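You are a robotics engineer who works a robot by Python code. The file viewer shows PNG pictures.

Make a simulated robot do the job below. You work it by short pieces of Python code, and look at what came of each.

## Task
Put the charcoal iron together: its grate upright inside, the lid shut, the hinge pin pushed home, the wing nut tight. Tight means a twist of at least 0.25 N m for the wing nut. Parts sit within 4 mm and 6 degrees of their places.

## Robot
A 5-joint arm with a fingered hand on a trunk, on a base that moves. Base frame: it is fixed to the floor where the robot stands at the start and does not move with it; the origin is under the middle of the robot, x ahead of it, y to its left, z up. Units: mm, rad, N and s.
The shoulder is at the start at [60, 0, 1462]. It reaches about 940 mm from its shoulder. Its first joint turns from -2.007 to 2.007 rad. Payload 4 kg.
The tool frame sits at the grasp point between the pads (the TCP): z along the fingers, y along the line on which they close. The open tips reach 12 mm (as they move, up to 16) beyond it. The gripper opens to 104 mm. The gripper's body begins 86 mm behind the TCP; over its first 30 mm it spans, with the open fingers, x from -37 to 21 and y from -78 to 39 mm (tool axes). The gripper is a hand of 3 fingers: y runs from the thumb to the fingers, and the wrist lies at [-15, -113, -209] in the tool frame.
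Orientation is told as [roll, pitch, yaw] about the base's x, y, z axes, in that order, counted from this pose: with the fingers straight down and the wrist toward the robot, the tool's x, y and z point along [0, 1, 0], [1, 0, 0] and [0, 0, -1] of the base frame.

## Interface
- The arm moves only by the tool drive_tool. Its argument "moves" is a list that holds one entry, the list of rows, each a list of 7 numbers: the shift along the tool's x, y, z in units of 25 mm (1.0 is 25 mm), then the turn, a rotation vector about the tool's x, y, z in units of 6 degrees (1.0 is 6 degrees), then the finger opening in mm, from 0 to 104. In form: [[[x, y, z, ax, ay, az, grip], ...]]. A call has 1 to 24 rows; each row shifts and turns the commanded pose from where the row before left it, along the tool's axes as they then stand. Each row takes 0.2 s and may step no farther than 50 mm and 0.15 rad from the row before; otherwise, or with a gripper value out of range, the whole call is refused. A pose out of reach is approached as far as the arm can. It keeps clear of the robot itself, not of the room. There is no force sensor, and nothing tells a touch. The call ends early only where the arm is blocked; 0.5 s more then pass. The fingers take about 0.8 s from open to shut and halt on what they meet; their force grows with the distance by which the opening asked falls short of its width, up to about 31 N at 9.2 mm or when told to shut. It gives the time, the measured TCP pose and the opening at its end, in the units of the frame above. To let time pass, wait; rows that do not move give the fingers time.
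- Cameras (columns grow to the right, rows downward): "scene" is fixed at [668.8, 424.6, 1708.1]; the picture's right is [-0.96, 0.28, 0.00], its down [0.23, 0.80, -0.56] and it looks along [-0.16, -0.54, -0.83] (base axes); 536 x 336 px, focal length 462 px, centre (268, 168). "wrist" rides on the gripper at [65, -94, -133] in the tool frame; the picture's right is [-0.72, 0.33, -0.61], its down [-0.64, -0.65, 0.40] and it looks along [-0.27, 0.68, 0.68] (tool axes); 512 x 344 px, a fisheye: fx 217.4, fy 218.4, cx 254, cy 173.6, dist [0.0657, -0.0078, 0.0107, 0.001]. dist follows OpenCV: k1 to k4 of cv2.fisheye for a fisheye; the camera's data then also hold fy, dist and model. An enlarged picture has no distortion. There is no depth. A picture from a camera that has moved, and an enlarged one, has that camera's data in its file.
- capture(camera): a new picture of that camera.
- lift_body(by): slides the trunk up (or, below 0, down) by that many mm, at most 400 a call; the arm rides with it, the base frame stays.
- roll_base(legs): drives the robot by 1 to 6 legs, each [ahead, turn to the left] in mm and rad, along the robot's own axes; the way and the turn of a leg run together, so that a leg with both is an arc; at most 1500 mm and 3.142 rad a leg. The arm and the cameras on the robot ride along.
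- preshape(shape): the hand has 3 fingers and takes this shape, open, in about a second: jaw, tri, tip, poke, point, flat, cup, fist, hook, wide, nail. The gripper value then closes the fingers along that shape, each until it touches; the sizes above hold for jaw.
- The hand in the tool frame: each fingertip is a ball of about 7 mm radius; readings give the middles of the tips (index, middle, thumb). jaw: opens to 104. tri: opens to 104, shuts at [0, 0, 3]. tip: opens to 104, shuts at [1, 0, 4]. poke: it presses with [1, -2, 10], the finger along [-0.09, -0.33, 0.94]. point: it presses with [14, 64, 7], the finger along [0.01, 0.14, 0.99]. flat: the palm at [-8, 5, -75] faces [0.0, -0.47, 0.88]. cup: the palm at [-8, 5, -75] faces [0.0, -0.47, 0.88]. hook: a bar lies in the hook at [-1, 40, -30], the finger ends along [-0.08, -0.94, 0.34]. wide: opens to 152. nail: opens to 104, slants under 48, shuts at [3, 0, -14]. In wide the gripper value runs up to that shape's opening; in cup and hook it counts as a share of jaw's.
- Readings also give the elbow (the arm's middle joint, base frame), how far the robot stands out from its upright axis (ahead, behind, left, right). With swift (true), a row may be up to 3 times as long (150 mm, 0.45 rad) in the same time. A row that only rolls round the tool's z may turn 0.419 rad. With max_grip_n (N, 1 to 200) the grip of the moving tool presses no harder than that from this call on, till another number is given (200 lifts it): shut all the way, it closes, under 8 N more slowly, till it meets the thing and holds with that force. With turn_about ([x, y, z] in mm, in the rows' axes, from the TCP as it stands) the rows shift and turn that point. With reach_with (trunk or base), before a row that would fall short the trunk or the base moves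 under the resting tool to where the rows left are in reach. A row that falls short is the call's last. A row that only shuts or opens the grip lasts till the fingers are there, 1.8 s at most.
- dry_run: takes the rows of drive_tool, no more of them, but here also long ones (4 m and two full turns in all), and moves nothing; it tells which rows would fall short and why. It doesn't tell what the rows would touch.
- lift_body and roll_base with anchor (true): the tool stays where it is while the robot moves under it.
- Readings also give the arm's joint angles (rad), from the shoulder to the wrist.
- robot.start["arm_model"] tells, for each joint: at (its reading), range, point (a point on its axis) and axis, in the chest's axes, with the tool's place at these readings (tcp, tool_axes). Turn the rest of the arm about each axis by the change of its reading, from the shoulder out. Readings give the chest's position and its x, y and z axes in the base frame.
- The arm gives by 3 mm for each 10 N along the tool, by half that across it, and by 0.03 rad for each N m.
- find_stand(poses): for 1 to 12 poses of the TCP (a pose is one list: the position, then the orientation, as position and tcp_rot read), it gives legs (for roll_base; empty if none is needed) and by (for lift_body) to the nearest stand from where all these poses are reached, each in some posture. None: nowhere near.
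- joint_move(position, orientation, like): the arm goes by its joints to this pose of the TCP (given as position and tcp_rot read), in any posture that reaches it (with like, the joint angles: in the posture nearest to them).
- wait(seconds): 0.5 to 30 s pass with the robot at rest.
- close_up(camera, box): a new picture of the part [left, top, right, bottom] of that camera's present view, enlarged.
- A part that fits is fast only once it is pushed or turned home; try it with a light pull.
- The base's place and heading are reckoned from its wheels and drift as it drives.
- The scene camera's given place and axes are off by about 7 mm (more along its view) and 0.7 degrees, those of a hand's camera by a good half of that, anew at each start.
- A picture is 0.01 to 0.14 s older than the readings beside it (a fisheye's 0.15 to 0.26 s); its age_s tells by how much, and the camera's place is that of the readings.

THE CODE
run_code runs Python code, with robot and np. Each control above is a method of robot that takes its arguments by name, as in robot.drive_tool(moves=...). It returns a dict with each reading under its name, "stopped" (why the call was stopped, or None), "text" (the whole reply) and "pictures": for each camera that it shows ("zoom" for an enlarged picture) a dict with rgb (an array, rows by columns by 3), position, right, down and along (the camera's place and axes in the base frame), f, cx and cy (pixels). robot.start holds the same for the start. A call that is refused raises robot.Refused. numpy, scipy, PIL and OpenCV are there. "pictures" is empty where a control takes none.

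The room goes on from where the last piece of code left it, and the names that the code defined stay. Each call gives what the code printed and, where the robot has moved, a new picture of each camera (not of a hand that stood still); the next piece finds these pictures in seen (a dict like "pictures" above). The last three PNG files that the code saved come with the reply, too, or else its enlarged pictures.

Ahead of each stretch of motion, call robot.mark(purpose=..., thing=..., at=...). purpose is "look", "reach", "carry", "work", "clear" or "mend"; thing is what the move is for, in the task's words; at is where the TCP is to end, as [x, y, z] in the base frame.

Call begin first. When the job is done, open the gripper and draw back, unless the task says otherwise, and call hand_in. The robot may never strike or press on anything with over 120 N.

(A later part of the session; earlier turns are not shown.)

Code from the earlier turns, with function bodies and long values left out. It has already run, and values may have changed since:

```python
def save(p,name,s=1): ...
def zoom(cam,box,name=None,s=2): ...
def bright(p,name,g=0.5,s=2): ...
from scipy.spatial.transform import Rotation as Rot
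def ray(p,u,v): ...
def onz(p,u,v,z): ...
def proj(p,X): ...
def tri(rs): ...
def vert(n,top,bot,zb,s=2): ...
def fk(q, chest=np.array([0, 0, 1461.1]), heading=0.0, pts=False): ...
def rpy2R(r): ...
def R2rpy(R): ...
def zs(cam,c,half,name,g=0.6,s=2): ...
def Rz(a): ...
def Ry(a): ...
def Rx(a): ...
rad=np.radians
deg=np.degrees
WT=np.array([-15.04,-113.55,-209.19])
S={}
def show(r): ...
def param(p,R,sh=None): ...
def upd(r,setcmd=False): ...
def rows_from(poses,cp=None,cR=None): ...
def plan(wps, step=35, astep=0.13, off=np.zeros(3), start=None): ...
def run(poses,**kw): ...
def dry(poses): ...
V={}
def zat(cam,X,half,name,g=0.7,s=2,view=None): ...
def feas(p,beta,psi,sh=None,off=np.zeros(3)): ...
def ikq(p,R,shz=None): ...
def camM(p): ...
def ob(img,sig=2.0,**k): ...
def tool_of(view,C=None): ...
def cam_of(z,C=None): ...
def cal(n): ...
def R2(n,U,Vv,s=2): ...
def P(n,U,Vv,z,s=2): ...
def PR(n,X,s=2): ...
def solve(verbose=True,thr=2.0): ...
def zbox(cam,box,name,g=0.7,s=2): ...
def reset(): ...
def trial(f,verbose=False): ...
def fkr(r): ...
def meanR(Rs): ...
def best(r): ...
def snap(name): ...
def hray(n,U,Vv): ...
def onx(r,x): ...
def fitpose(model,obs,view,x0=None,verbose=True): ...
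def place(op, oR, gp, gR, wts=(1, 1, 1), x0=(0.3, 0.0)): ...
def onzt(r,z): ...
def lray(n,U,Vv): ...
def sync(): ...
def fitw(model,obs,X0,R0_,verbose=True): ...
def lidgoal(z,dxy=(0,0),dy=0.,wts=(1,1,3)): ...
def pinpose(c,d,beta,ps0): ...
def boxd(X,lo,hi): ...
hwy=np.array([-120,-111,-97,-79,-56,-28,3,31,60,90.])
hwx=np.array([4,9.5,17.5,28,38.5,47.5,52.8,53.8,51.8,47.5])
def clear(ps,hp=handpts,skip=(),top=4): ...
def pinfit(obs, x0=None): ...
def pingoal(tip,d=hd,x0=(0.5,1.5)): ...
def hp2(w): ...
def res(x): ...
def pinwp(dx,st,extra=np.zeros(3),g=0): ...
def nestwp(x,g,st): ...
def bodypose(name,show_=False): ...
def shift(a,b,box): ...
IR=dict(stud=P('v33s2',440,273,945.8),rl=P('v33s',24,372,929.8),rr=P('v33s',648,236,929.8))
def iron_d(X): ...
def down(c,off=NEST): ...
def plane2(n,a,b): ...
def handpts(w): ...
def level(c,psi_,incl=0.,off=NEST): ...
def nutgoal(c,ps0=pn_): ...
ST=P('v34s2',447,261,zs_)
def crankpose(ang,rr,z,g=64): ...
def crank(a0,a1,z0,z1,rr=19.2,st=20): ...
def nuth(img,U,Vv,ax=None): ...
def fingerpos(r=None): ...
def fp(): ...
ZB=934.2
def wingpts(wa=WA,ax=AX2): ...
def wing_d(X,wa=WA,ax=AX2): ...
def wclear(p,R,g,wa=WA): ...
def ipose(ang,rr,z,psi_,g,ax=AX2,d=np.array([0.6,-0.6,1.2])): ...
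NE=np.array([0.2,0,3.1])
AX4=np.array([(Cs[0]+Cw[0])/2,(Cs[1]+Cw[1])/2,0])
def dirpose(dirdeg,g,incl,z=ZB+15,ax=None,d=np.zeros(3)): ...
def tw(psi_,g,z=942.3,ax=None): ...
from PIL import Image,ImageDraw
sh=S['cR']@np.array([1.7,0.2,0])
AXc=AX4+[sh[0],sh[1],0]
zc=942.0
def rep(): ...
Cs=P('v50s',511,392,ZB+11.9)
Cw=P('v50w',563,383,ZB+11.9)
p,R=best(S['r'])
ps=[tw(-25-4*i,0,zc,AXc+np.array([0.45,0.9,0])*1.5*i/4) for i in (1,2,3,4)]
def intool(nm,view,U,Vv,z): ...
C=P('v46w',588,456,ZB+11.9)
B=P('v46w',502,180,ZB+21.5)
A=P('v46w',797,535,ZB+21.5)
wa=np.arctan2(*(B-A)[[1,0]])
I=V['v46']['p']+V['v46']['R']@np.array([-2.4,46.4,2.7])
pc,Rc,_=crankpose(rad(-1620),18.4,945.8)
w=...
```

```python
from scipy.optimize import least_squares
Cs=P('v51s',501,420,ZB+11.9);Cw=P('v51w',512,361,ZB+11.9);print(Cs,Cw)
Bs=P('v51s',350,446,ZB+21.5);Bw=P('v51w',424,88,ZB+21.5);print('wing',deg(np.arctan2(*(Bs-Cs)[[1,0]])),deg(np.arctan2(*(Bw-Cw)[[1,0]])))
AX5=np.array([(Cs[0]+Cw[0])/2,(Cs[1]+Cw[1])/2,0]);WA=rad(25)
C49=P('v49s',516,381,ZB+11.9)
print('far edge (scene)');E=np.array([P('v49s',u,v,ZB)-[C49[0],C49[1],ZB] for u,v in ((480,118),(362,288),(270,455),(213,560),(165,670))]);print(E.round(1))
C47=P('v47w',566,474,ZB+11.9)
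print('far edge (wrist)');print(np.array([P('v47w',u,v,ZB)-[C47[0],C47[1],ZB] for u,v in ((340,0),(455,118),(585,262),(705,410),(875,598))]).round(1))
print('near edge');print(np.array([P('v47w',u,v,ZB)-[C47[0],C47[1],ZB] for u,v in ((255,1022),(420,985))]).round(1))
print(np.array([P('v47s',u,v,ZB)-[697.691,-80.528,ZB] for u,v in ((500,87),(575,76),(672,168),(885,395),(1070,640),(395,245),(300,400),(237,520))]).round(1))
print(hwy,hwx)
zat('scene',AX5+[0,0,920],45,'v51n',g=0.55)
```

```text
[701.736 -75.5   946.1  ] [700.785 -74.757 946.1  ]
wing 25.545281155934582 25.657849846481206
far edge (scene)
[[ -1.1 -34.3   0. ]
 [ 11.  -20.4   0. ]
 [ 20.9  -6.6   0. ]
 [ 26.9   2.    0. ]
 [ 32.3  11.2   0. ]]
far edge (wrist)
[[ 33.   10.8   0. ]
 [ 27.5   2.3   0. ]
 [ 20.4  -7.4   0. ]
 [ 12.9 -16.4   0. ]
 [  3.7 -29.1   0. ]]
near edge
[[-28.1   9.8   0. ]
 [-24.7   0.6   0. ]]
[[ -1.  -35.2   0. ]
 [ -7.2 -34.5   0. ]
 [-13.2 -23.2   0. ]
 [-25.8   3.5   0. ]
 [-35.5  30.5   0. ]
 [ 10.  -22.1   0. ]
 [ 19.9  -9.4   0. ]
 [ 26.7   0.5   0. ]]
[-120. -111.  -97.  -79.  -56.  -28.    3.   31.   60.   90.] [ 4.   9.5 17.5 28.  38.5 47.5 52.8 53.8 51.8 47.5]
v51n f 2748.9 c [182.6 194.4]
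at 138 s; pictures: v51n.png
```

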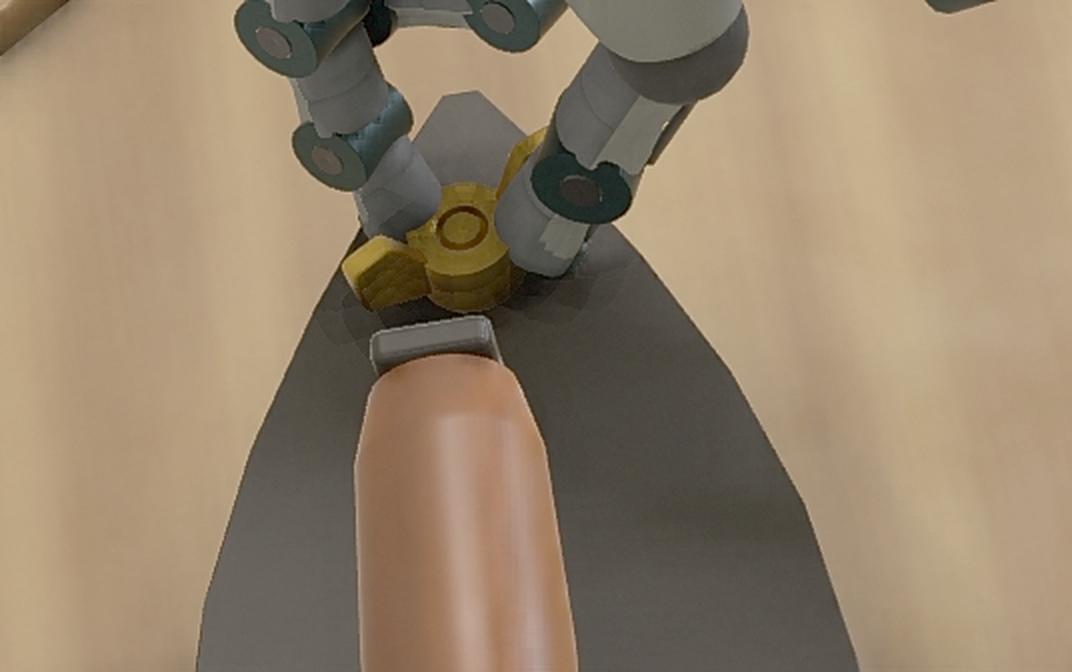

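```python
IR['stud']=np.array([AX5[0],AX5[1],IR['stud'][2]]);IR['yaw']=rad(-4.5);WA=rad(25.6)
def two(T,I,g=None,d=np.array([-0.3,-0.8,1.2]),x0=(0.5,-0.7)):
    O=AX5+[0,0,ZB];T=np.array(T,float)+O;I=np.array(I,float)+O;u=(I-T)/np.linalg.norm(I-T);c=(T+I)/2-d
    s=least_squares(lambda x:feas(c,x[0],x[1],off=NE)[:,1]-u,x0);R=feas(c,*s.x,off=NE)
    assert s.cost<1e-8,s.cost
    return (c-R@NE,R,np.linalg.norm(I-T)-13.5 if g is None else g)
KT=np.array([[-17.3,9.2,8.5],[-12,17.5,12],[-3,21.5,16],[8.2,18.1,18.0]]);KI=np.array([[15.3,-14,9.5],[23,-15.5,8.5],[29,-15,1.5],[29.1,-11.8,-8.4]])
from scipy.interpolate import CubicSpline
tt=[0,1,2,3];cT=CubicSpline(tt,KT);cI=CubicSpline(tt,KI)
ps=[two(cT(t),cI(t)) for t in np.linspace(0,3,9)]
d0=np.array([-0.3,-0.8,1.2])
def hub_d(X):
    Y=np.array(X)-AX5-[0,0,ZB];return np.hypot(max(0,np.hypot(Y[0],Y[1])-9),max(0,Y[2]-12))
def wclear(p,R,g,wa=None):
    h=handpts(g);o=[]
    for a,b in (('itip','idip'),('ttip','tip_')):
        L=[(p+R@(np.array(h[a][0])*(1-t)+np.array(h[b][0])*t),h[a][1]*(1-t)+h[b][1]*t) for t in np.linspace(0,1,8)]
        o+=[round(float(min(wing_d(X,WA,AX5)-r_ for X,r_ in L)),1),round(float(min(hub_d(X)-r_ for X,r_ in L)),1)]
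    return o
for p,R,g in ps: print(p.round(1),round(g,1),np.round(deg(param(p,R)[:2]),1),wclear(p+d0,R,g),end=' ');clear([(p+d0,R,g)],top=3)
print(np.round(rows_from(ps),2));dry(ps)
```

```text
[699.8 -77.7 944.9] 26.5 [ 42.2 -41.6] [10.5, 4.9, 6.8, 3.7] [(('ttip', 'body'), (1.4, 0)), (('itip', 'body'), (2.9, 0)), (('idip', 'body'), (17.2, 0))]
[701.8 -76.4 945.6] 30.1 [ 42.6 -46.2] [12.4, 7.6, 9.3, 4.3] [(('ttip', 'body'), (2.4, 0)), (('itip', 'body'), (3.6, 0)), (('idip', 'body'), (18.1, 0))]
[704.4 -75.2 946. ] 33.1 [ 41.2 -50. ] [14.1, 10.3, 11.3, 4.9] [(('ttip', 'body'), (3.7, 0)), (('itip', 'body'), (3.8, 0)), (('idip', 'body'), (18.3, 0))]
[707.2 -74.2 945.9] 35.4 [ 38.3 -53.2] [15.6, 12.9, 13.0, 5.4] [(('itip', 'body'), (3.9, 0)), (('ttip', 'body'), (5.5, 0)), (('idip', 'body'), (18.0, 0))]
[710.2 -73.3 945.6] 36.8 [ 34.1 -55.6] [17.0, 15.0, 14.0, 5.8] [(('itip', 'body'), (4.1, 0)), (('ttip', 'body'), (6.9, 0)), (('idip', 'body'), (17.4, 0))]
[713.2 -72.6 944.8] 37.3 [ 28.7 -57.3] [18.2, 16.6, 12.7, 6.1] [(('itip', 'body'), (4.4, 0)), (('ttip', 'body'), (8.5, 0)), (('idip', 'body'), (16.5, 0))]
[716.1 -72.3 943.7] 36.6 [ 21.7 -58.1] [19.4, 17.4, 10.5, 6.1] [(('itip', 'body'), (4.4, 0)), (('ttip', 'body'), (9.9, 0)), (('idip', 'body'), (15.7, 0))]
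[718.7 -72.3 942.2] 34.7 [ 12.9 -57.8] [20.3, 17.1, 6.5, 5.8] [(('itip', 'body'), (3.8, 0)), (('ttip', 'body'), (10.8, 0)), (('idip', 'body'), (14.9, 0))]
[721.  -72.8 940.3] 31.5 [  1.4 -55.8] [20.9, 15.5, 1.8, 5.1] [(('itip', 'body'), (2.1, 0)), (('ttip', 'body'), (11.2, 0)), (('idip', 'body'), (13.9, 0))]
[[-0.02  0.03 -0.04  0.14 -0.02  0.13 26.52]
 [ 0.09  0.04  0.   -0.06  0.49  0.59 30.12]
 [ 0.1   0.05  0.02  0.2   0.28  0.59 33.13]
 [ 0.1   0.06  0.04  0.38  0.08  0.6  35.4 ]
 [ 0.1   0.06  0.05  0.52 -0.12  0.6  36.82]
 [ 0.09  0.07  0.06  0.66 -0.33  0.6  37.26]
 [ 0.08  0.08  0.06  0.82 -0.57  0.6  36.58]
 [ 0.07  0.09  0.05  1.03 -0.87  0.59 34.67]
 [ 0.05  0.1   0.05  1.36 -1.27  0.54 31.53]]
every row is in reach
fingertips at the last pose, as now bent (base frame): [[726.0, -80.0, 932.0], [731.0, -106.0, 991.0], [713.0, -68.0, 948.0]]
at 138 s; pictures: scene, wrist
```

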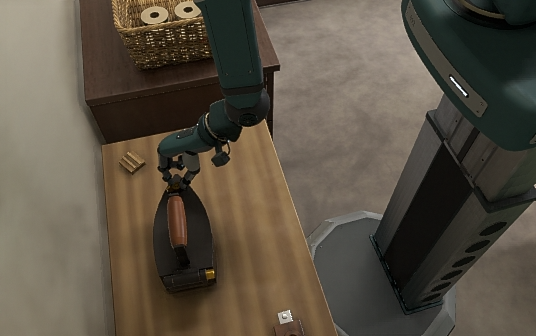

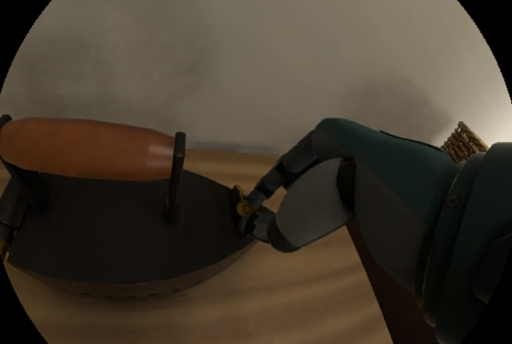

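```python
KT=np.array([[-17.3,9.2,9],[-12,17.5,12],[-3,21.5,16],[7.3,19.2,18.6]]);KI=np.array([[15.3,-14,9.5],[23,-15.5,8.5],[29.5,-15.5,1.5],[29.9,-13.0,-9.4]])
cT=CubicSpline(tt,KT);cI=CubicSpline(tt,KI)
ts=np.linspace(0,3,61);fine=[two(cT(t),cI(t)) for t in ts]
cum=np.r_[0,np.cumsum([Rot.from_matrix(a[1].T@b[1]).magnitude() for a,b in zip(fine,fine[1:])])]
n=int(np.ceil(cum[-1]/0.125));ps=[(S['cp'].copy(),S['cR'],27)]+[two(cT(t),cI(t)) for t in np.interp(np.linspace(0,cum[-1],n+1)[1:],cum,ts)]
for p,R,g in ps[1:]: print(round(g,1),wclear(p+d0,R,g),end=' ');clear([(p+d0,R,g)],top=2)
print(np.round(rows_from(ps),2))
robot.mark(purpose='reach',thing='wing nut',at=[float(x) for x in ps[-1][0]])
r=run(ps)
robot.wait(seconds=0.5)
snap('v52');zat('scene',AX5+[10,0,945],26,'v52s');zat('wrist',AX5+[10,0,943],38,'v52w',g=0.55)
def rep():
    p,R=best(S['r']);T=np.array(S['r']['fingertips']);O=AX5+[0,0,ZB];print('index',(p+R@T[0]-O).round(1),'thumb',(p+R@T[2]-O).round(1),'dir %.1f'%deg(np.arctan2(R[1,1],R[0,1])),'err',(p-S['cp']).round(1),'rot err',deg(Rot.from_matrix(R@S['cR'].T).as_rotvec()).round(2))
rep()
```

```text
31.3 [13.0, 8.5, 10.2, 4.6] [(('ttip', 'body'), (3.2, 0)), (('itip', 'body'), (3.6, 0))]
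35.3 [15.6, 12.8, 12.9, 5.3] [(('itip', 'body'), (3.9, 0)), (('ttip', 'body'), (5.4, 0))]
37.3 [17.6, 15.8, 13.6, 5.8] [(('itip', 'body'), (4.6, 0)), (('ttip', 'body'), (7.3, 0))]
37.8 [19.2, 17.6, 12.2, 6.1] [(('itip', 'body'), (5.0, 0)), (('ttip', 'body'), (9.0, 0))]
37.6 [20.5, 18.3, 10.3, 6.3] [(('itip', 'body'), (5.3, 0)), (('ttip', 'body'), (10.2, 0))]
36.8 [21.4, 18.2, 7.7, 6.3] [(('itip', 'body'), (5.1, 0)), (('ttip', 'body'), (11.0, 0))]
35.9 [22.2, 17.7, 5.4, 6.2] [(('itip', 'body'), (4.4, 0)), (('ttip', 'body'), (11.5, 0))]
34.8 [22.7, 16.7, 3.4, 6.0] [(('itip', 'body'), (3.4, 0)), (('ttip', 'body'), (11.8, 0))]
[[ 0.    0.    0.    0.    0.    0.   27.  ]
 [ 0.11  0.09 -0.04  0.17  0.57  0.98 31.33]
 [ 0.15  0.09  0.06  0.45  0.26  0.89 35.31]
 [ 0.12  0.09  0.07  0.68 -0.16  0.78 37.28]
 [ 0.09  0.08  0.06  0.73 -0.41  0.63 37.84]
 [ 0.07  0.07  0.05  0.74 -0.54  0.52 37.56]
 [ 0.05  0.06  0.04  0.73 -0.62  0.42 36.83]
 [ 0.03  0.05  0.03  0.73 -0.67  0.34 35.86]
 [ 0.02  0.05  0.03  0.74 -0.7   0.27 34.79]]
t 141.2 pos [721.5, -73.3, 941.6] rot [0.029, 0.621, -0.961] w 33.6 stopped None
  tips [[-0.7, 24.2, 3.8], [-8.6, -3.8, -46.7], [0.0, -24.6, 3.3]] q [0.216, 1.288, 0.0, 1.456, 0.0, 0.365, 0.763] chest [163.8, -0.4, 1430.0] [163.6, -2.3, 0.001]
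  err [ 0.55 -0.43  1.48] rot err deg [ 0.07  0.14 -0.07]
v52s f 4757.3 c [175.5 189. ]
v52w f 1374.4 c [252.4 227. ]
index [ 29.  -12.5 -10.3] thumb [ 7.1 20.2 18.5] dir -55.1 err [-0.2 -0.1  1. ] rot err [ 0.08  0.19 -0.09]
at 142 s; pictures: scene, wrist, v52s.png, v52w.png
```

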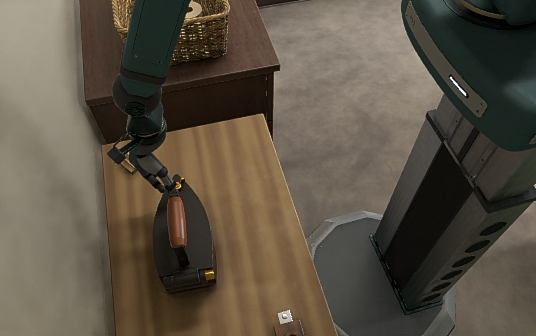

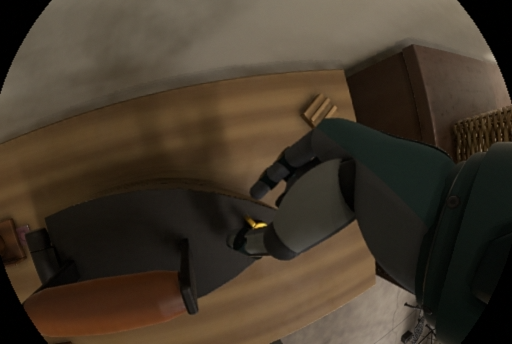

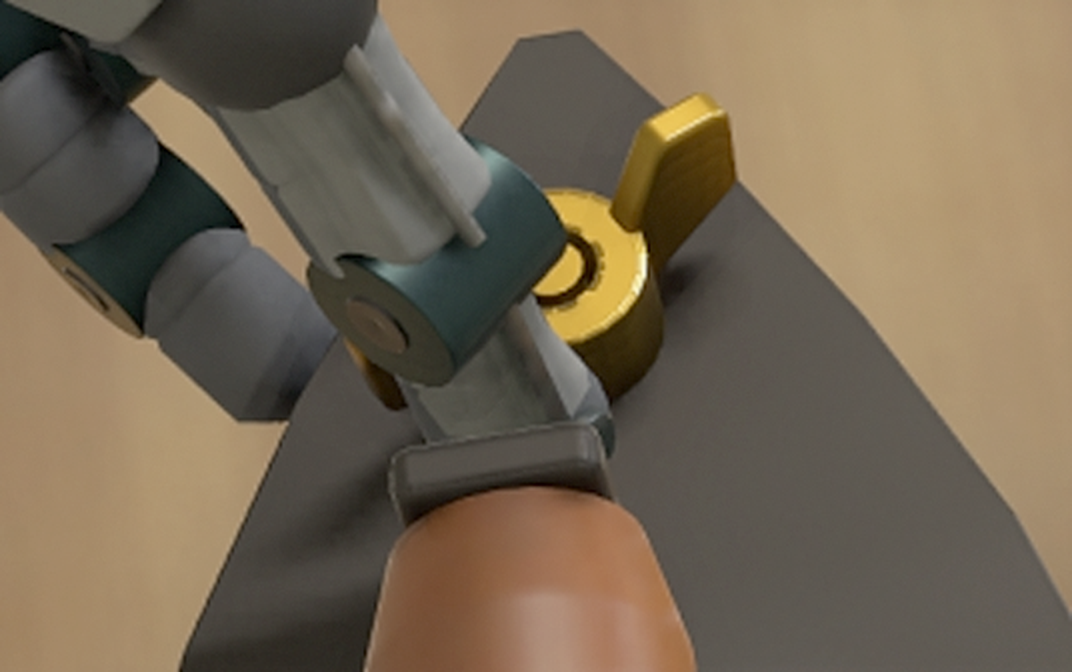

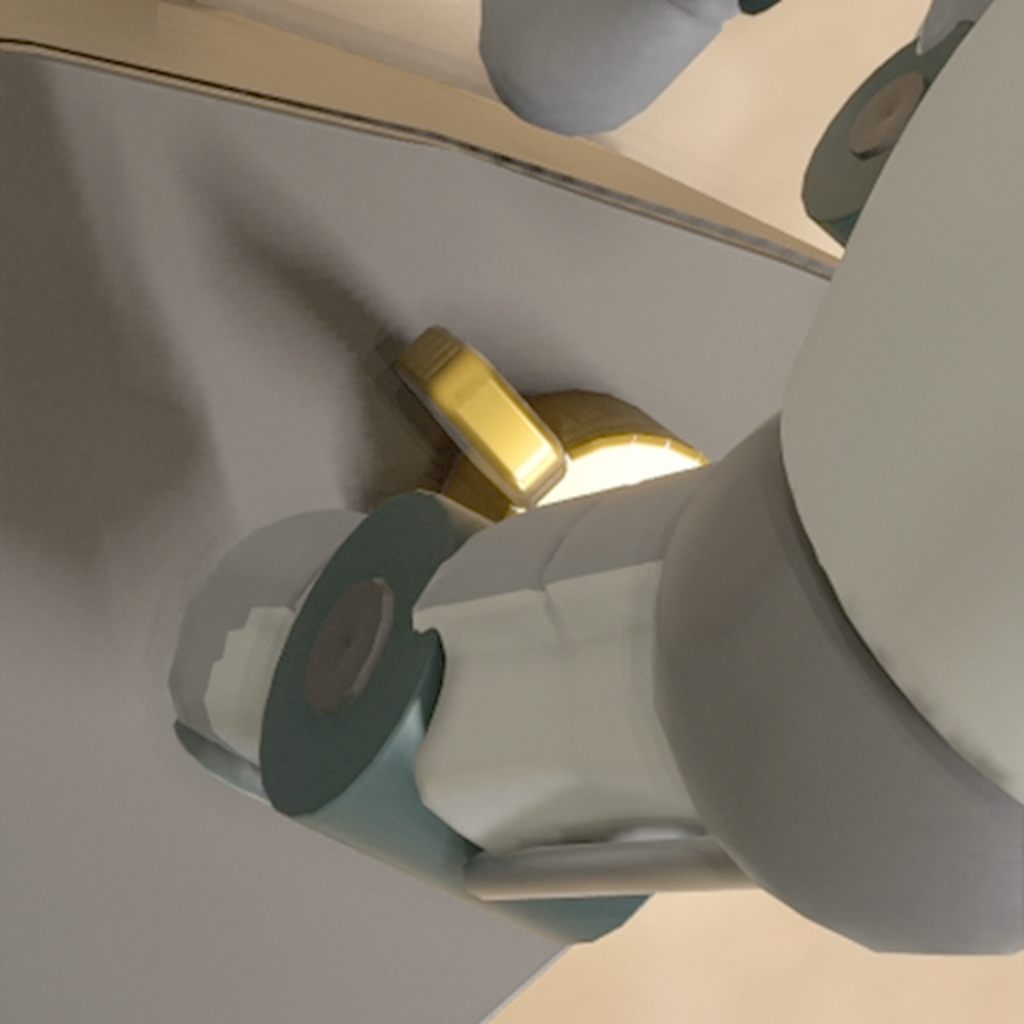

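```python
Cs=P('v52s',552,262,ZB+11.9);A=P('v52s',657,127,ZB+21.5);print(Cs,Cs-AX5,deg(np.arctan2(*(Cs-A)[[1,0]])),np.linalg.norm((Cs-A)[:2]))
print('nose',P('v52s',520,39,ZB),P('v52s',580,31,ZB),' before',P('v51s',463,149,ZB),P('v51s',536,139,ZB))
Bw=P('v52w',478,385,ZB+21.5);print('wing B apex from wrist',Bw-AX5)
p,R=best(S['r']);T=np.array(S['r']['fingertips']);O=np.r_[Cs[:2]-[0.4,-0.4],ZB]
for k in (0,2):
    X=p+R@T[k]-O;print(k,Rz(-WA)@X, 'n',0.804*X[0]-0.595*X[1])
u=R[:,1];Xt=p+R@T[2]-O;w=Rz(-WA)@u;lam=((Rz(-WA)@Xt)[1]-9)/-w[1];print('thumb contact',Rz(-WA)@(Xt+lam*u),lam)
Xi=p+R@T[0]-O;n=np.array([0.804,-0.595,0]);lam=(n@Xi-27.8)/(n@u);print('index contact',Xi-lam*u,lam)
```

```text
[701.909 -75.523 946.1  ] [  0.649  -0.395 946.1  ] 24.35402570969703 13.786541257480451
nose [ 700.981 -109.732  934.2  ] [ 695.203 -109.015  934.2  ]  before [ 700.689 -110.441  934.2  ] [ 694.734 -109.729  934.2  ]
wing B apex from wrist [ 19.351   8.555 955.7  ]
0 [ 20.526 -23.73  -10.291] n 30.58317345247287
2 [14.844 15.235 18.546] n -6.52120182607928
thumb contact [15.864  9.    14.021] 7.771623479380287
index contact [ 27.085 -10.123  -8.188] 3.6112499597377465
at 142 s; pictures: none, as the robot has not moved
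```

```python
robot.mark(purpose='work',thing='wing nut',at=[float(x) for x in S['cp']])
r=run([(S['cp'].copy(),S['cR'],0)],max_grip_n=200);rep()
r=robot.wait(seconds=0.5);upd(r);show(r);rep()
snap('v53');zat('scene',AX5+[10,0,945],26,'v53s');zat('wrist',AX5+[10,0,943],38,'v53w',g=0.55)
```

```text
t 146.8 pos [721.7, -73.4, 941.7] rot [0.03, 0.619, -0.961] w 3.1 stopped None
  tips [[1.4, 10.7, 3.4], [-8.4, -3.8, -48.4], [1.2, -1.9, 2.0]] q [0.216, 1.286, 0.0, 1.457, 0.0, 0.361, 0.764] chest [163.7, -0.4, 1430.0] [163.6, -2.3, 0.001]
  err [ 0.75 -0.53  1.58] rot err deg [ 0.    0.04 -0.1 ]
index [25.4 -2.8 -1.6] thumb [19.8  4.9  6.9] dir -55.1 err [ 0.6 -0.3  1.4] rot err [ 0.01 -0.01 -0.14]
t 147.3 pos [722.3, -73.0, 943.1] rot [0.031, 0.621, -0.961] w 0.0 stopped None
  tips [[0.9, 5.8, 4.5], [-8.9, -4.0, -49.0], [-0.2, -1.4, 1.6]] q [0.218, 1.286, 0.0, 1.456, 0.0, 0.361, 0.763] chest [164.1, -0.8, 1430.0] [163.6, -2.3, 0.001]
  err [ 1.35 -0.13  2.98] rot err deg [ 0.12  0.07 -0.14]
index [22.9  0.4  1.1] thumb [19.5  3.2  7.6] dir -55.1 err [ 1.1 -0.7  2.2] rot err [ 0.07 -0.02 -0.18]
v53s f 4757.3 c [175.5 189. ]
v53w f 1368.3 c [253.9 229.2]
at 147 s; pictures: scene, wrist, v53s.png, v53w.png
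```

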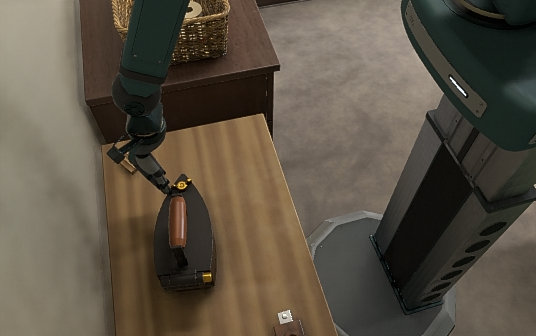

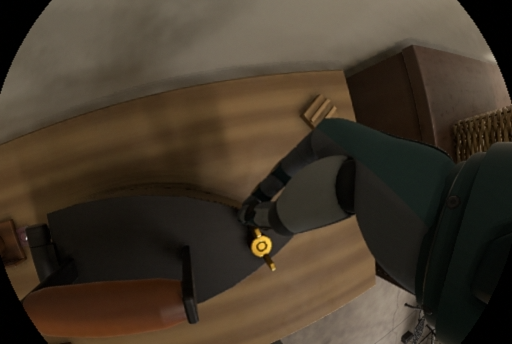

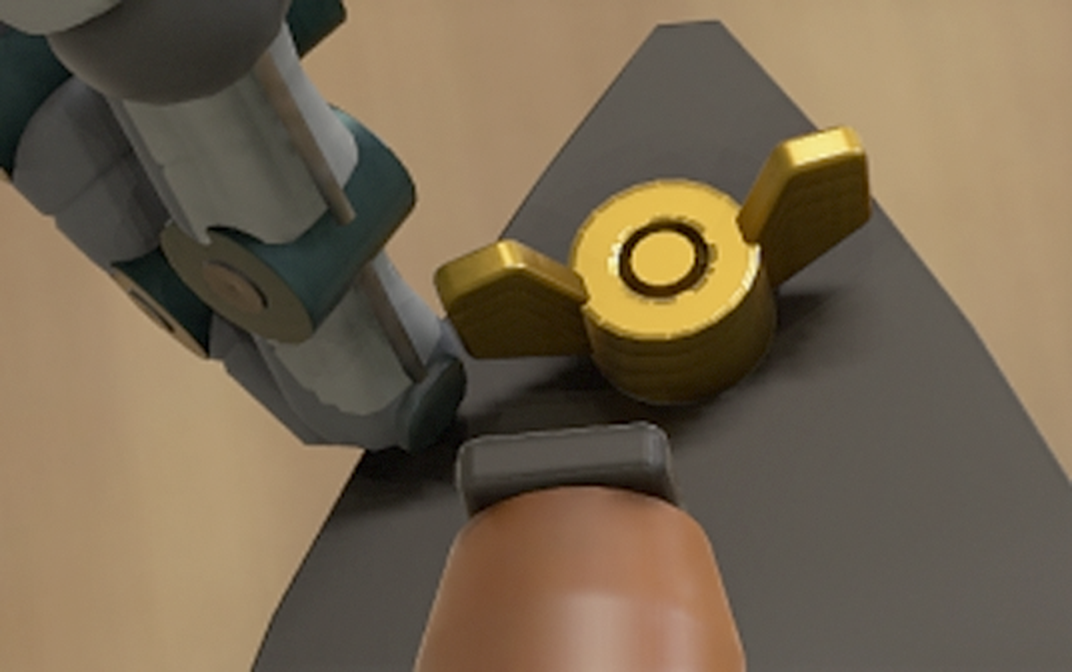

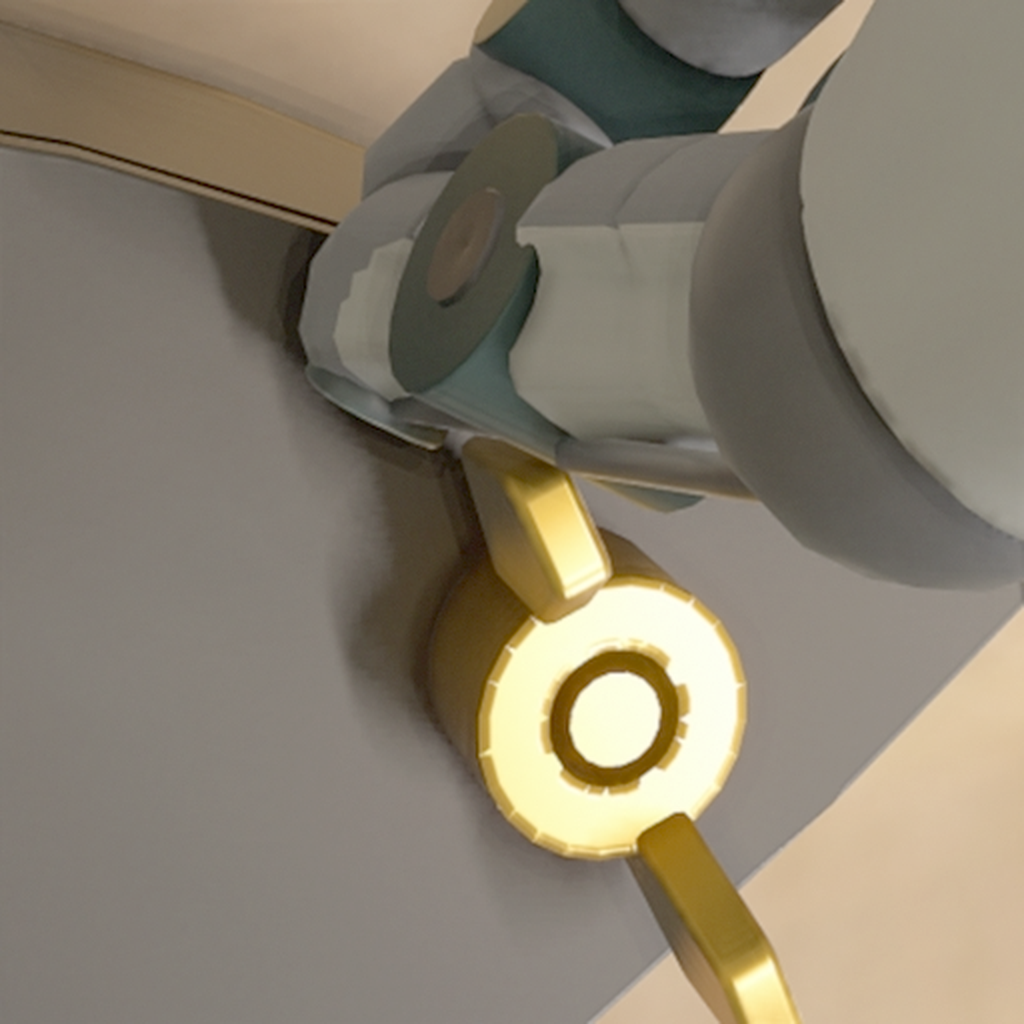

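```python
Cs=P('v53s',665,258,ZB+11.9);B=P('v53s',513,254,ZB+21.5);A=P('v53s',795,153,ZB+21.5);print(Cs,A,B,'wing',deg(np.arctan2(*(B-A)[[1,0]])),np.linalg.norm(A-B))
Cw=P('v53w',614,720,ZB+11.9);Bw=P('v53w',540,487,ZB+21.5);Aw=P('v53w',750,962,ZB+21.5);print(Cw,deg(np.arctan2(*(Bw-Aw)[[1,0]])),np.linalg.norm(Aw-Bw))
def yawof(nm,n1,n2,post,c):
    N=(P(nm,*n1,ZB)+P(nm,*n2,ZB))/2;Pp=P(nm,*post,1011);C=P(nm,*c,ZB+11.9)
    print(nm,'nose',N.round(1),'post',Pp.round(1),'hub',C.round(1),'yaw nose-post %.1f'%(deg(np.arctan2(*(Pp-N)[[1,0]]))-90))
yawof('v53s',(658,27),(720,21),(563,446),(665,258))
yawof('v52s',(520,39),(580,31),(497,448),(552,262))
yawof('v47s',(500,87),(575,76),(466,560),(540,357))
yawof('v45s',(412,72),(480,65),(420,535),(454,343))
zat('scene',[695,100,925],22,'v53p')
zat('scene',[700,15,930],85,'v53i')
```

```text
[691.581 -72.964 946.1  ] [677.423 -74.684 955.7  ] [704.8   -71.022 955.7  ] wing 7.619160297193369 27.62074353971128
[692.441 -72.619 946.1  ] 7.928990418914137 33.06800957084727
v53s nose [ 684.9 -106.8  934.2] post [ 701.2  -13.7 1011. ] hub [691.6 -73.  946.1] yaw nose-post -10.0
v52s nose [ 698.1 -109.4  934.2] post [ 706.6  -15.  1011. ] hub [701.9 -75.5 946.1] yaw nose-post -5.2
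v47s nose [ 693.6 -115.4  934.2] post [ 703.2  -21.1 1011. ] hub [697.7 -80.5 946.1] yaw nose-post -5.8
v45s nose [ 700.7 -118.8  934.2] post [ 706.1  -24.1 1011. ] hub [704.1 -83.8 946.1] yaw nose-post -3.3
v53p f 5619.2 c [203.2 273.7]
v53i f 1454.9 c [191.  231.5]
at 147 s; pictures: v53p.png, v53i.png
```

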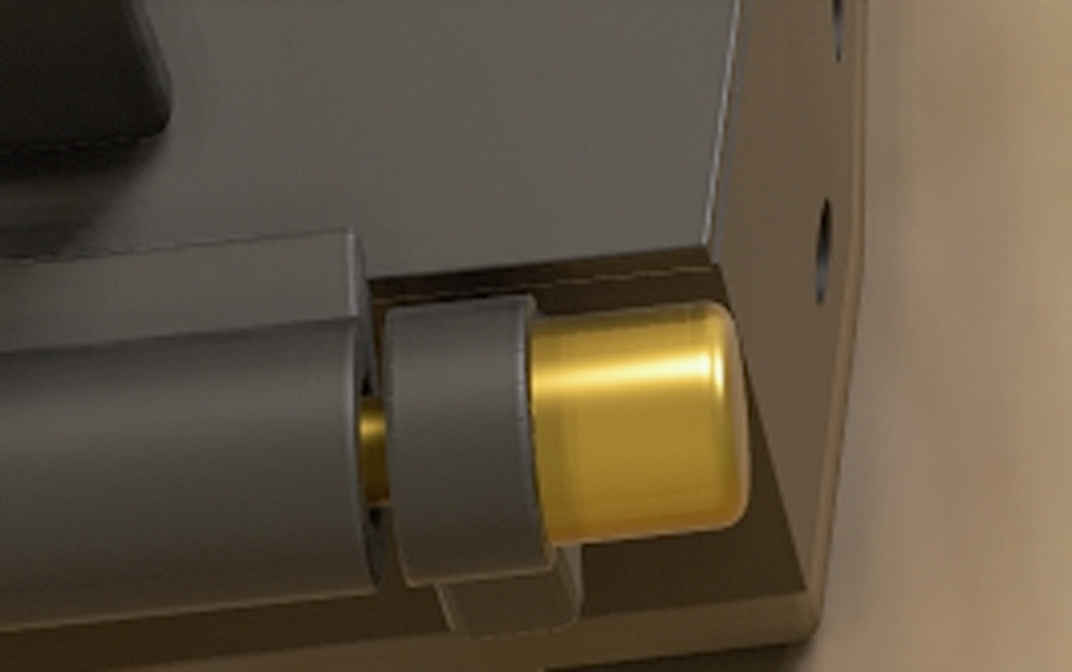

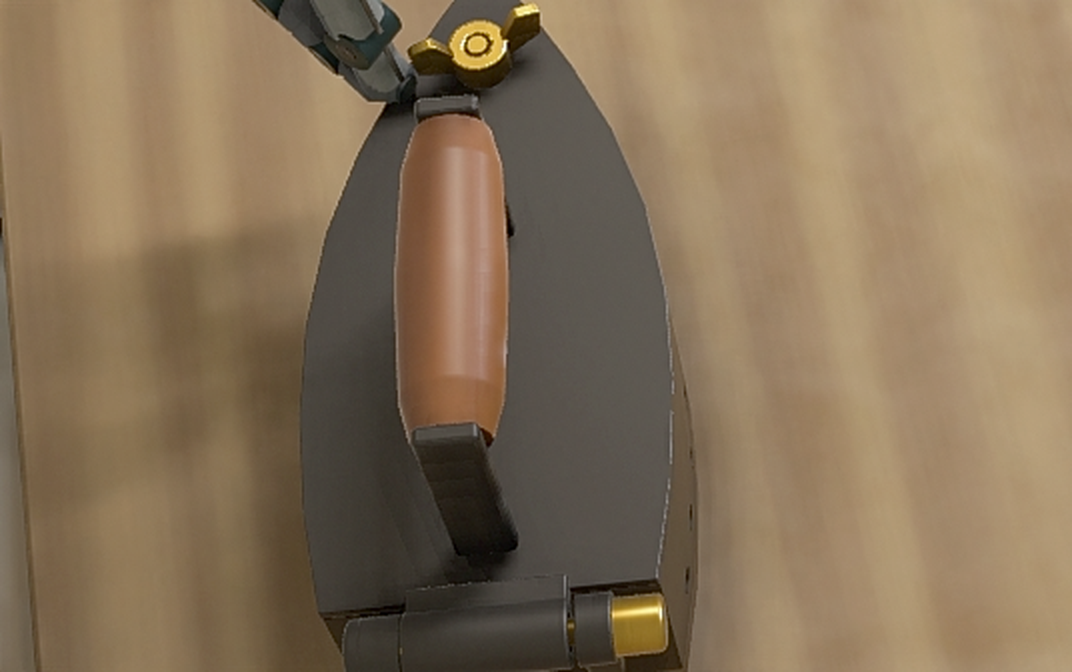

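```python
AX5=np.array([691.9,-72.9,0]);WA=rad(7.7)
IR['stud']=np.array([AX5[0],AX5[1],IR['stud'][2]]);IR['yaw']=rad(-9.5)
print('post corners',[P('v53s',u,v,1011).round(1) for u,v in ((460,440),(664,424))],'handle',P('v53i',452,120,1012).round(1),P('v53i',452,430,1012).round(1))
print('model post',(Rz(IR['yaw'])@np.array([0,60.5,0])+AX5).round(1))
def twodir(dr,inc,rr=19,hm=14,g=None,d=np.zeros(3),x0=(0.8,0.6)):
    e=np.array([np.cos(rad(dr)),np.sin(rad(dr)),-np.tan(rad(inc))])*rr
    return two(-e+[0,0,hm],e+[0,0,hm],g=g,d=d,x0=x0)
for dr in (46,40,35,28,20,12):
  for inc in (0,8,13,17):
    try: p,R,g=twodir(dr,inc,x0=(0.6,rad(dr)))
    except Exception as e: print(dr,inc,'none');continue
    print(dr,inc,np.round(deg(param(p,R)[:2])),'z',R[:,2].round(2),wclear(p,R,g),end=' ');clear([(p,R,g)],top=4)
```

```text
post corners [array([ 709.5,  -16.7, 1011. ]), array([ 692.5,  -13.4, 1011. ])] handle [ 700.7   -6.7 1012. ] [ 717.2   85.7 1012. ]
model post [701.9 -13.2   0. ]
46 0 [72. 71.] z [ 0.66 -0.64 -0.38] [2.9, 3.4, -2.2, 3.3] [(('mpip', 'postF'), (-2.8, 0)), (('ipip', 'postF'), (-0.6, 0)), (('mpip', 'handle'), (6.3, 0)), (('itip', 'body'), (7.0, 0))]
46 8 [58. 69.] z [ 0.53 -0.63 -0.57] [3.0, 3.2, -2.1, 4.1] [(('mpip', 'postF'), (-2.6, 0)), (('ipip', 'postF'), (-1.7, 0)), (('itip', 'body'), (4.2, 0)), (('mpip', 'handle'), (4.8, 0))]
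46 13 [47. 66.] z [ 0.4  -0.61 -0.68] [3.0, 3.1, -0.5, 4.9] [(('ipip', 'postF'), (-2.0, 0)), (('mpip', 'postF'), (-1.9, 0)), (('itip', 'body'), (2.5, 0)), (('mpip', 'handle'), (5.5, 0))]
46 17 [38. 64.] z [ 0.27 -0.59 -0.76] [3.0, 3.1, 0.8, 5.8] [(('imcp', 'handle'), (-4.0, 0)), (('ipip', 'postF'), (-2.1, 0)), (('mpip', 'postF'), (-0.7, 0)), (('itip', 'body'), (1.1, 0))]
40 0 [59. 58.] z [ 0.49 -0.59 -0.64] [1.4, 3.4, -3.4, 3.3] [(('ipip', 'postF'), (0.2, 0)), (('mpip', 'postF'), (2.8, 0)), (('itip', 'body'), (6.9, 0)), (('ttip', 'body'), (6.9, 0))]
40 8 [47. 57.] z [ 0.34 -0.57 -0.75] [1.4, 3.2, -2.4, 4.1] [(('imcp', 'handle'), (-2.6, 0)), (('ipip', 'postF'), (-0.0, 0)), (('mpip', 'postF'), (3.1, 0)), (('imcp', 'postF'), (3.3, 0))]
40 13 [39. 55.] z [ 0.22 -0.55 -0.81] [1.4, 3.1, -1.1, 4.9] [(('imcp', 'handle'), (-11.0, 0)), (('imcp', 'postF'), (-5.9, 0)), (('ipip', 'postF'), (-0.1, 0)), (('itip', 'body'), (2.5, 0))]
40 17 [32. 53.] z [ 0.11 -0.53 -0.84] [1.5, 3.1, -0.1, 5.8] [(('imcp', 'handle'), (-13.0, 0)), (('imcp', 'postF'), (-12.3, 0)), (('ipip', 'postF'), (0.0, 0)), (('itip', 'body'), (1.1, 0))]
35 0 [53. 49.] z [ 0.38 -0.54 -0.75] [-0.0, 3.4, -4.2, 3.3] [(('imcp', 'handle'), (-2.1, 0)), (('ipip', 'postF'), (2.4, 0)), (('imcp', 'postF'), (3.1, 0)), (('ttip', 'body'), (6.9, 0))]
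35 8 [42. 48.] z [ 0.22 -0.52 -0.83] [0.0, 3.2, -3.2, 4.1] [(('imcp', 'handle'), (-11.4, 0)), (('imcp', 'postF'), (-8.8, 0)), (('ipip', 'postF'), (2.3, 0)), (('itip', 'body'), (4.3, 0))]
35 13 [35. 47.] z [ 0.11 -0.5  -0.86] [0.0, 3.1, -2.0, 4.9] [(('imcp', 'postF'), (-13.0, 0)), (('imcp', 'handle'), (-11.9, 0)), (('ipip', 'postF'), (2.4, 0)), (('itip', 'body'), (2.6, 0))]
35 17 [29. 46.] z [ 0.01 -0.48 -0.88] [0.1, 3.1, -1.3, 5.8] [(('imcp', 'postF'), (-13.0, 0)), (('imcp', 'handle'), (-11.5, 0)), (('itip', 'body'), (1.2, 0)), (('ipip', 'postF'), (3.4, 0))]
28 0 [47. 39.] z [ 0.25 -0.46 -0.85] [-2.1, 3.4, -5.3, 3.3] [(('imcp', 'postF'), (-9.3, 0)), (('imcp', 'handle'), (-5.3, 0)), (('ipip', 'postF'), (6.5, 0)), (('itip', 'body'), (7.0, 0))]
28 8 [37. 38.] z [ 0.09 -0.44 -0.89] [-2.1, 3.2, -4.5, 4.1] [(('imcp', 'postF'), (-9.2, 0)), (('imcp', 'handle'), (-6.5, 0)), (('itip', 'body'), (4.3, 0)), (('ipip', 'postF'), (7.4, 0))]
28 13 [31. 37.] z [-0.01 -0.42 -0.91] [-2.0, 3.1, -3.7, 4.9] [(('imcp', 'postF'), (-9.5, 0)), (('imcp', 'handle'), (-5.8, 0)), (('itip', 'body'), (2.6, 0)), (('ipip', 'postF'), (9.0, 0))]
28 17 [26. 36.] z [-0.1  -0.4  -0.91] [-1.9, 3.1, -3.0, 5.7] [(('imcp', 'postF'), (-6.6, 0)), (('imcp', 'handle'), (-3.7, 0)), (('itip', 'body'), (1.2, 0)), (('ipip', 'postF'), (10.9, 0))]
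20 0 [43. 28.] z [ 0.13 -0.37 -0.92] [-4.6, 3.4, -6.6, 3.3] [(('imcp', 'postF'), (-0.2, 0)), (('imcp', 'handle'), (2.8, 0)), (('itip', 'body'), (6.9, 0)), (('ttip', 'body'), (6.9, 0))]
20 8 [34. 27.] z [-0.01 -0.35 -0.94] [-4.6, 3.2, -6.4, 4.1] [(('imcp', 'postF'), (-0.6, 0)), (('imcp', 'handle'), (4.0, 0)), (('itip', 'body'), (4.2, 0)), (('ttip', 'body'), (9.6, 0))]
20 13 [28. 27.] z [-0.11 -0.33 -0.94] [-4.5, 3.1, -5.8, 4.9] [(('itip', 'body'), (2.5, 0)), (('imcp', 'postF'), (2.6, 0)), (('imcp', 'handle'), (6.4, 0)), (('ttip', 'body'), (11.4, 0))]
20 17 [23. 26.] z [-0.19 -0.31 -0.93] [-4.1, 3.1, -5.1, 5.7] [(('itip', 'body'), (1.1, 0)), (('imcp', 'postF'), (7.1, 0)), (('imcp', 'handle'), (9.3, 0)), (('idip', 'body'), (11.6, 0))]
12 0 [40. 17.] z [ 0.06 -0.27 -0.96] [-7.0, 3.4, -7.7, 3.3] [(('ttip', 'body'), (7.0, 0)), (('itip', 'body'), (7.1, 0)), (('imcp', 'postF'), (9.5, 0)), (('imcp', 'handle'), (14.0, 0))]
12 8 [31. 17.] z [-0.09 -0.25 -0.96] [-7.0, 3.2, -8.0, 4.1] [(('itip', 'body'), (4.5, 0)), (('ttip', 'body'), (9.8, 0)), (('imcp', 'postF'), (11.8, 0)), (('idip', 'body'), (16.0, 0))]
12 13 [26. 17.] z [-0.18 -0.23 -0.96] [-6.7, 3.1, -7.7, 4.9] [(('itip', 'body'), (2.8, 0)), (('ttip', 'body'), (11.5, 0)), (('idip', 'body'), (13.9, 0)), (('imcp', 'postF'), (15.6, 0))]
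12 17 [22. 16.] z [-0.25 -0.22 -0.94] [-6.2, 3.1, -7.7, 5.7] [(('itip', 'body'), (1.4, 0)), (('idip', 'body'), (12.0, 0)), (('ttip', 'body'), (13.0, 0)), (('imcp', 'postF'), (19.6, 0))]
at 147 s; pictures: none, as the robot has not moved
```

```python
def thumbpose(T,dr,g,inc=36,d=np.array([0.3,-0.3,1.4])):
    u=np.array([np.cos(rad(dr))*np.cos(rad(inc)),np.sin(rad(dr))*np.cos(rad(inc)),-np.sin(rad(inc))]);T=np.array(T,float)
    return two(T,T+u*(g+14.5),g=g,d=d,x0=(0.02,rad(dr)))
p,R=best(S['r']);T=np.array(S['r']['fingertips']);print('thumb now',(p+R@T[2]-AX5-[0,0,ZB]).round(1),'nominal',(p+R@np.array([0,-7.3,3])-AX5-[0,0,ZB]).round(1))
K=[((33,5.5,12),-56,0),((30,13,16),-61,18),((25,19,17.5),-68,32),((18.5,20,17.5),-77,44),((13,16.4,16.5),-85,50)]
ps=[thumbpose(*k) for k in K]
d0=np.array([0.3,-0.3,1.4])
for p,R,g in ps: print(p.round(1),g,np.round(deg(param(p,R)[:2]),1),wclear(p+d0,R,g),end=' ');clear([(p+d0,R,g)],top=3)
print(np.round(rows_from(ps),2));dry(ps)
```

```text
thumb now [28.8  1.   7.6] nominal [25.8  5.7  9.9]
[728.7 -73.6 943. ] 0 [  1.3 -56.7] [14.5, 23.7, 4.8, 16.5] [(('ttip', 'body'), (8.5, 0)), (('itip', 'body'), (9.1, 0)), (('idip', 'body'), (22.4, 0))]
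[728.6 -72.8 941.8] 18 [  1.4 -61.8] [21.5, 27.8, 4.2, 16.2] [(('ttip', 'body'), (9.1, 0)), (('itip', 'body'), (10.4, 0)), (('idip', 'body'), (22.9, 0))]
[724.1 -72.8 939.1] 32 [  1.7 -69. ] [25.1, 26.1, 5.8, 15.3] [(('ttip', 'body'), (10.5, 0)), (('itip', 'body'), (11.4, 0)), (('mdip', 'body'), (19.2, 0))]
[715.5 -77.5 935.6] 44 [  2.2 -78.5] [31.7, 23.0, 5.7, 11.3] [(('itip', 'body'), (10.4, 0)), (('ttip', 'body'), (10.5, 0)), (('mdip', 'body'), (11.6, 0))]
[706.6 -84.  932.8] 50 [  3.  -87.1] [37.8, 23.4, 2.4, 5.1] [(('mdip', 'body'), (5.8, 0)), (('itip', 'body'), (7.4, 0)), (('ttip', 'body'), (9.5, 0))]
[[ 0.24  0.1  -0.21  0.09  0.    0.15  0.  ]
 [ 0.01  0.01  0.06 -0.01  0.53  0.67 18.  ]
 [-0.16 -0.01  0.13 -0.03  0.75  0.94 32.  ]
 [-0.39  0.12  0.08 -0.04  1.    1.21 44.  ]
 [-0.4   0.21 -0.03 -0.06  0.97  1.08 50.  ]]
every row is in reach
fingertips at the last pose, as now bent (base frame): [[708.0, -88.0, 928.0], [697.0, -112.0, 976.0], [707.0, -84.0, 934.0]]
at 147 s; pictures: scene, wrist
```

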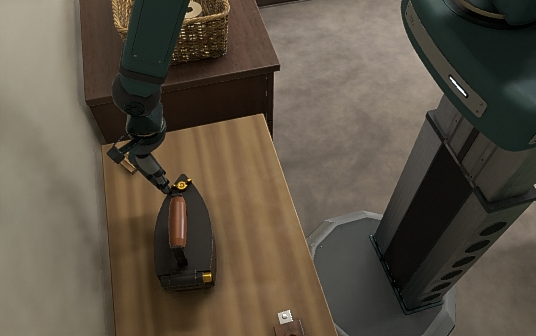

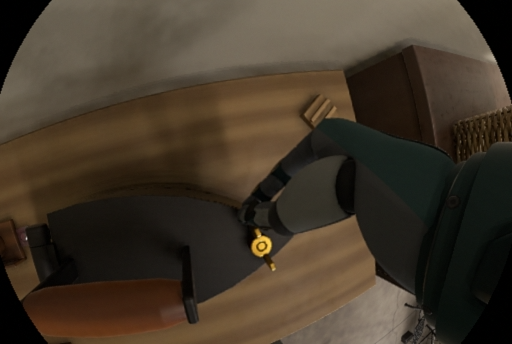

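```python
KK=np.array([[33,5.5,12,-56,0],[30,13,16,-61,18],[25,19,17.5,-68,31],[18.5,20,17.5,-76,41],[13,16.4,16.5,-84,46]],float)
cs=CubicSpline(range(5),KK)
ps=[thumbpose(k[:3],k[3],max(0,k[4])) for k in cs([0,1,1.85,2.6,3.3,4])]
for p,R,g in ps: print(p.round(1),round(g),wclear(p+d0,R,g),end=' ');clear([(p+d0,R,g)],top=3)
print(np.round(rows_from(ps),2))
for k in ([13,8,13],[12,0,10],[11,-8,8]):
    p,R,g=thumbpose(k,-84,46);h=handpts(g);print(k,[(n,round(float(min(wing_d(p+d0+R@np.array(h[n][0]),WA,AX5),hub_d(p+d0+R@np.array(h[n][0])))-h[n][1]),1)) for n in ('mdip','mpip','tmcp')],end=' ');clear([(p+d0,R,g)],top=3)
robot.mark(purpose='mend',thing='wing nut',at=[float(x) for x in ps[-1][0]])
r=run(ps)
r=robot.wait(seconds=0.5);upd(r);rep()
snap('v54');zat('scene',AX5+[5,0,945],26,'v54s');zat('wrist',AX5+[10,0,943],38,'v54w',g=0.55)
```

```text
[728.7 -73.6 943. ] 0 [14.5, 23.7, 4.8, 16.5] [(('ttip', 'body'), (8.5, 0)), (('itip', 'body'), (9.1, 0)), (('idip', 'body'), (22.4, 0))]
[728.6 -72.8 941.8] 18 [21.5, 27.8, 4.2, 16.2] [(('ttip', 'body'), (9.1, 0)), (('itip', 'body'), (10.4, 0)), (('idip', 'body'), (22.9, 0))]
[724.9 -72.3 939.8] 29 [23.8, 26.2, 5.6, 15.6] [(('ttip', 'body'), (10.5, 0)), (('itip', 'body'), (11.0, 0)), (('mdip', 'body'), (20.2, 0))]
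[719.2 -74.3 937.7] 37 [26.5, 23.0, 6.0, 13.3] [(('itip', 'body'), (9.7, 0)), (('ttip', 'body'), (10.6, 0)), (('mdip', 'body'), (14.9, 0))]
[712.9 -78.  935.6] 43 [30.6, 20.8, 5.1, 9.6] [(('itip', 'body'), (8.1, 0)), (('mdip', 'body'), (10.2, 0)), (('ttip', 'body'), (10.3, 0))]
[707.  -82.4 934. ] 46 [34.0, 20.8, 2.4, 5.1] [(('itip', 'body'), (5.9, 0)), (('mdip', 'body'), (6.6, 0)), (('ttip', 'body'), (9.5, 0))]
[[ 0.24  0.1  -0.21  0.09  0.    0.15  0.  ]
 [ 0.01  0.01  0.06 -0.01  0.53  0.67 18.  ]
 [-0.12 -0.03  0.11 -0.02  0.63  0.79 29.25]
 [-0.24  0.04  0.07 -0.03  0.64  0.79 37.43]
 [-0.29  0.1   0.02 -0.03  0.65  0.77 43.16]
 [-0.27  0.14 -0.03 -0.04  0.68  0.75 46.  ]]
[13, 8, 13] [('mdip', 22.1), ('mpip', 45.7), ('tmcp', 31.8)] [(('ttip', 'body'), (5.9, 0)), (('mdip', 'body'), (6.8, 0)), (('itip', 'body'), (11.3, 0))]
[12, 0, 10] [('mdip', 29.3), ('mpip', 53.6), ('tmcp', 31.2)] [(('ttip', 'body'), (3.1, 0)), (('mdip', 'body'), (10.3, 0)), (('itip', 'body'), (15.7, 0))]
[11, -8, 8] [('mdip', 37.0), ('mpip', 61.5), ('tmcp', 33.2)] [(('ttip', 'body'), (1.0, 0)), (('mdip', 'body'), (16.4, 0)), (('itip', 'body'), (20.4, 0))]
t 149.1 pos [707.1, -84.2, 935.8] rot [0.062, 0.628, -1.472] w 43.1 stopped None
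  tips [[0.2, 29.0, 4.0], [-8.4, -4.1, -46.9], [0.8, -31.0, 3.2]] q [0.25, 1.258, 0.0, 1.59, 0.0, 0.239, 1.262] chest [163.8, -0.6, 1430.0] [163.6, -2.3, 0.001]
  err [ 0.14 -1.82  1.79] rot err deg [-0.01 -0.09 -0.41]
index [ 16.1 -31.4 -20.3] thumb [12.3 16.8 16.4] dir -84.3 err [-1.1 -0.6  0.9] rot err [ 0.05 -0.11 -0.42]
v54s f 4757.3 c [183.1 188.2]
v54w f 1344.5 c [245.2 234.7]
at 150 s; pictures: scene, wrist, v54s.png, v54w.png
```

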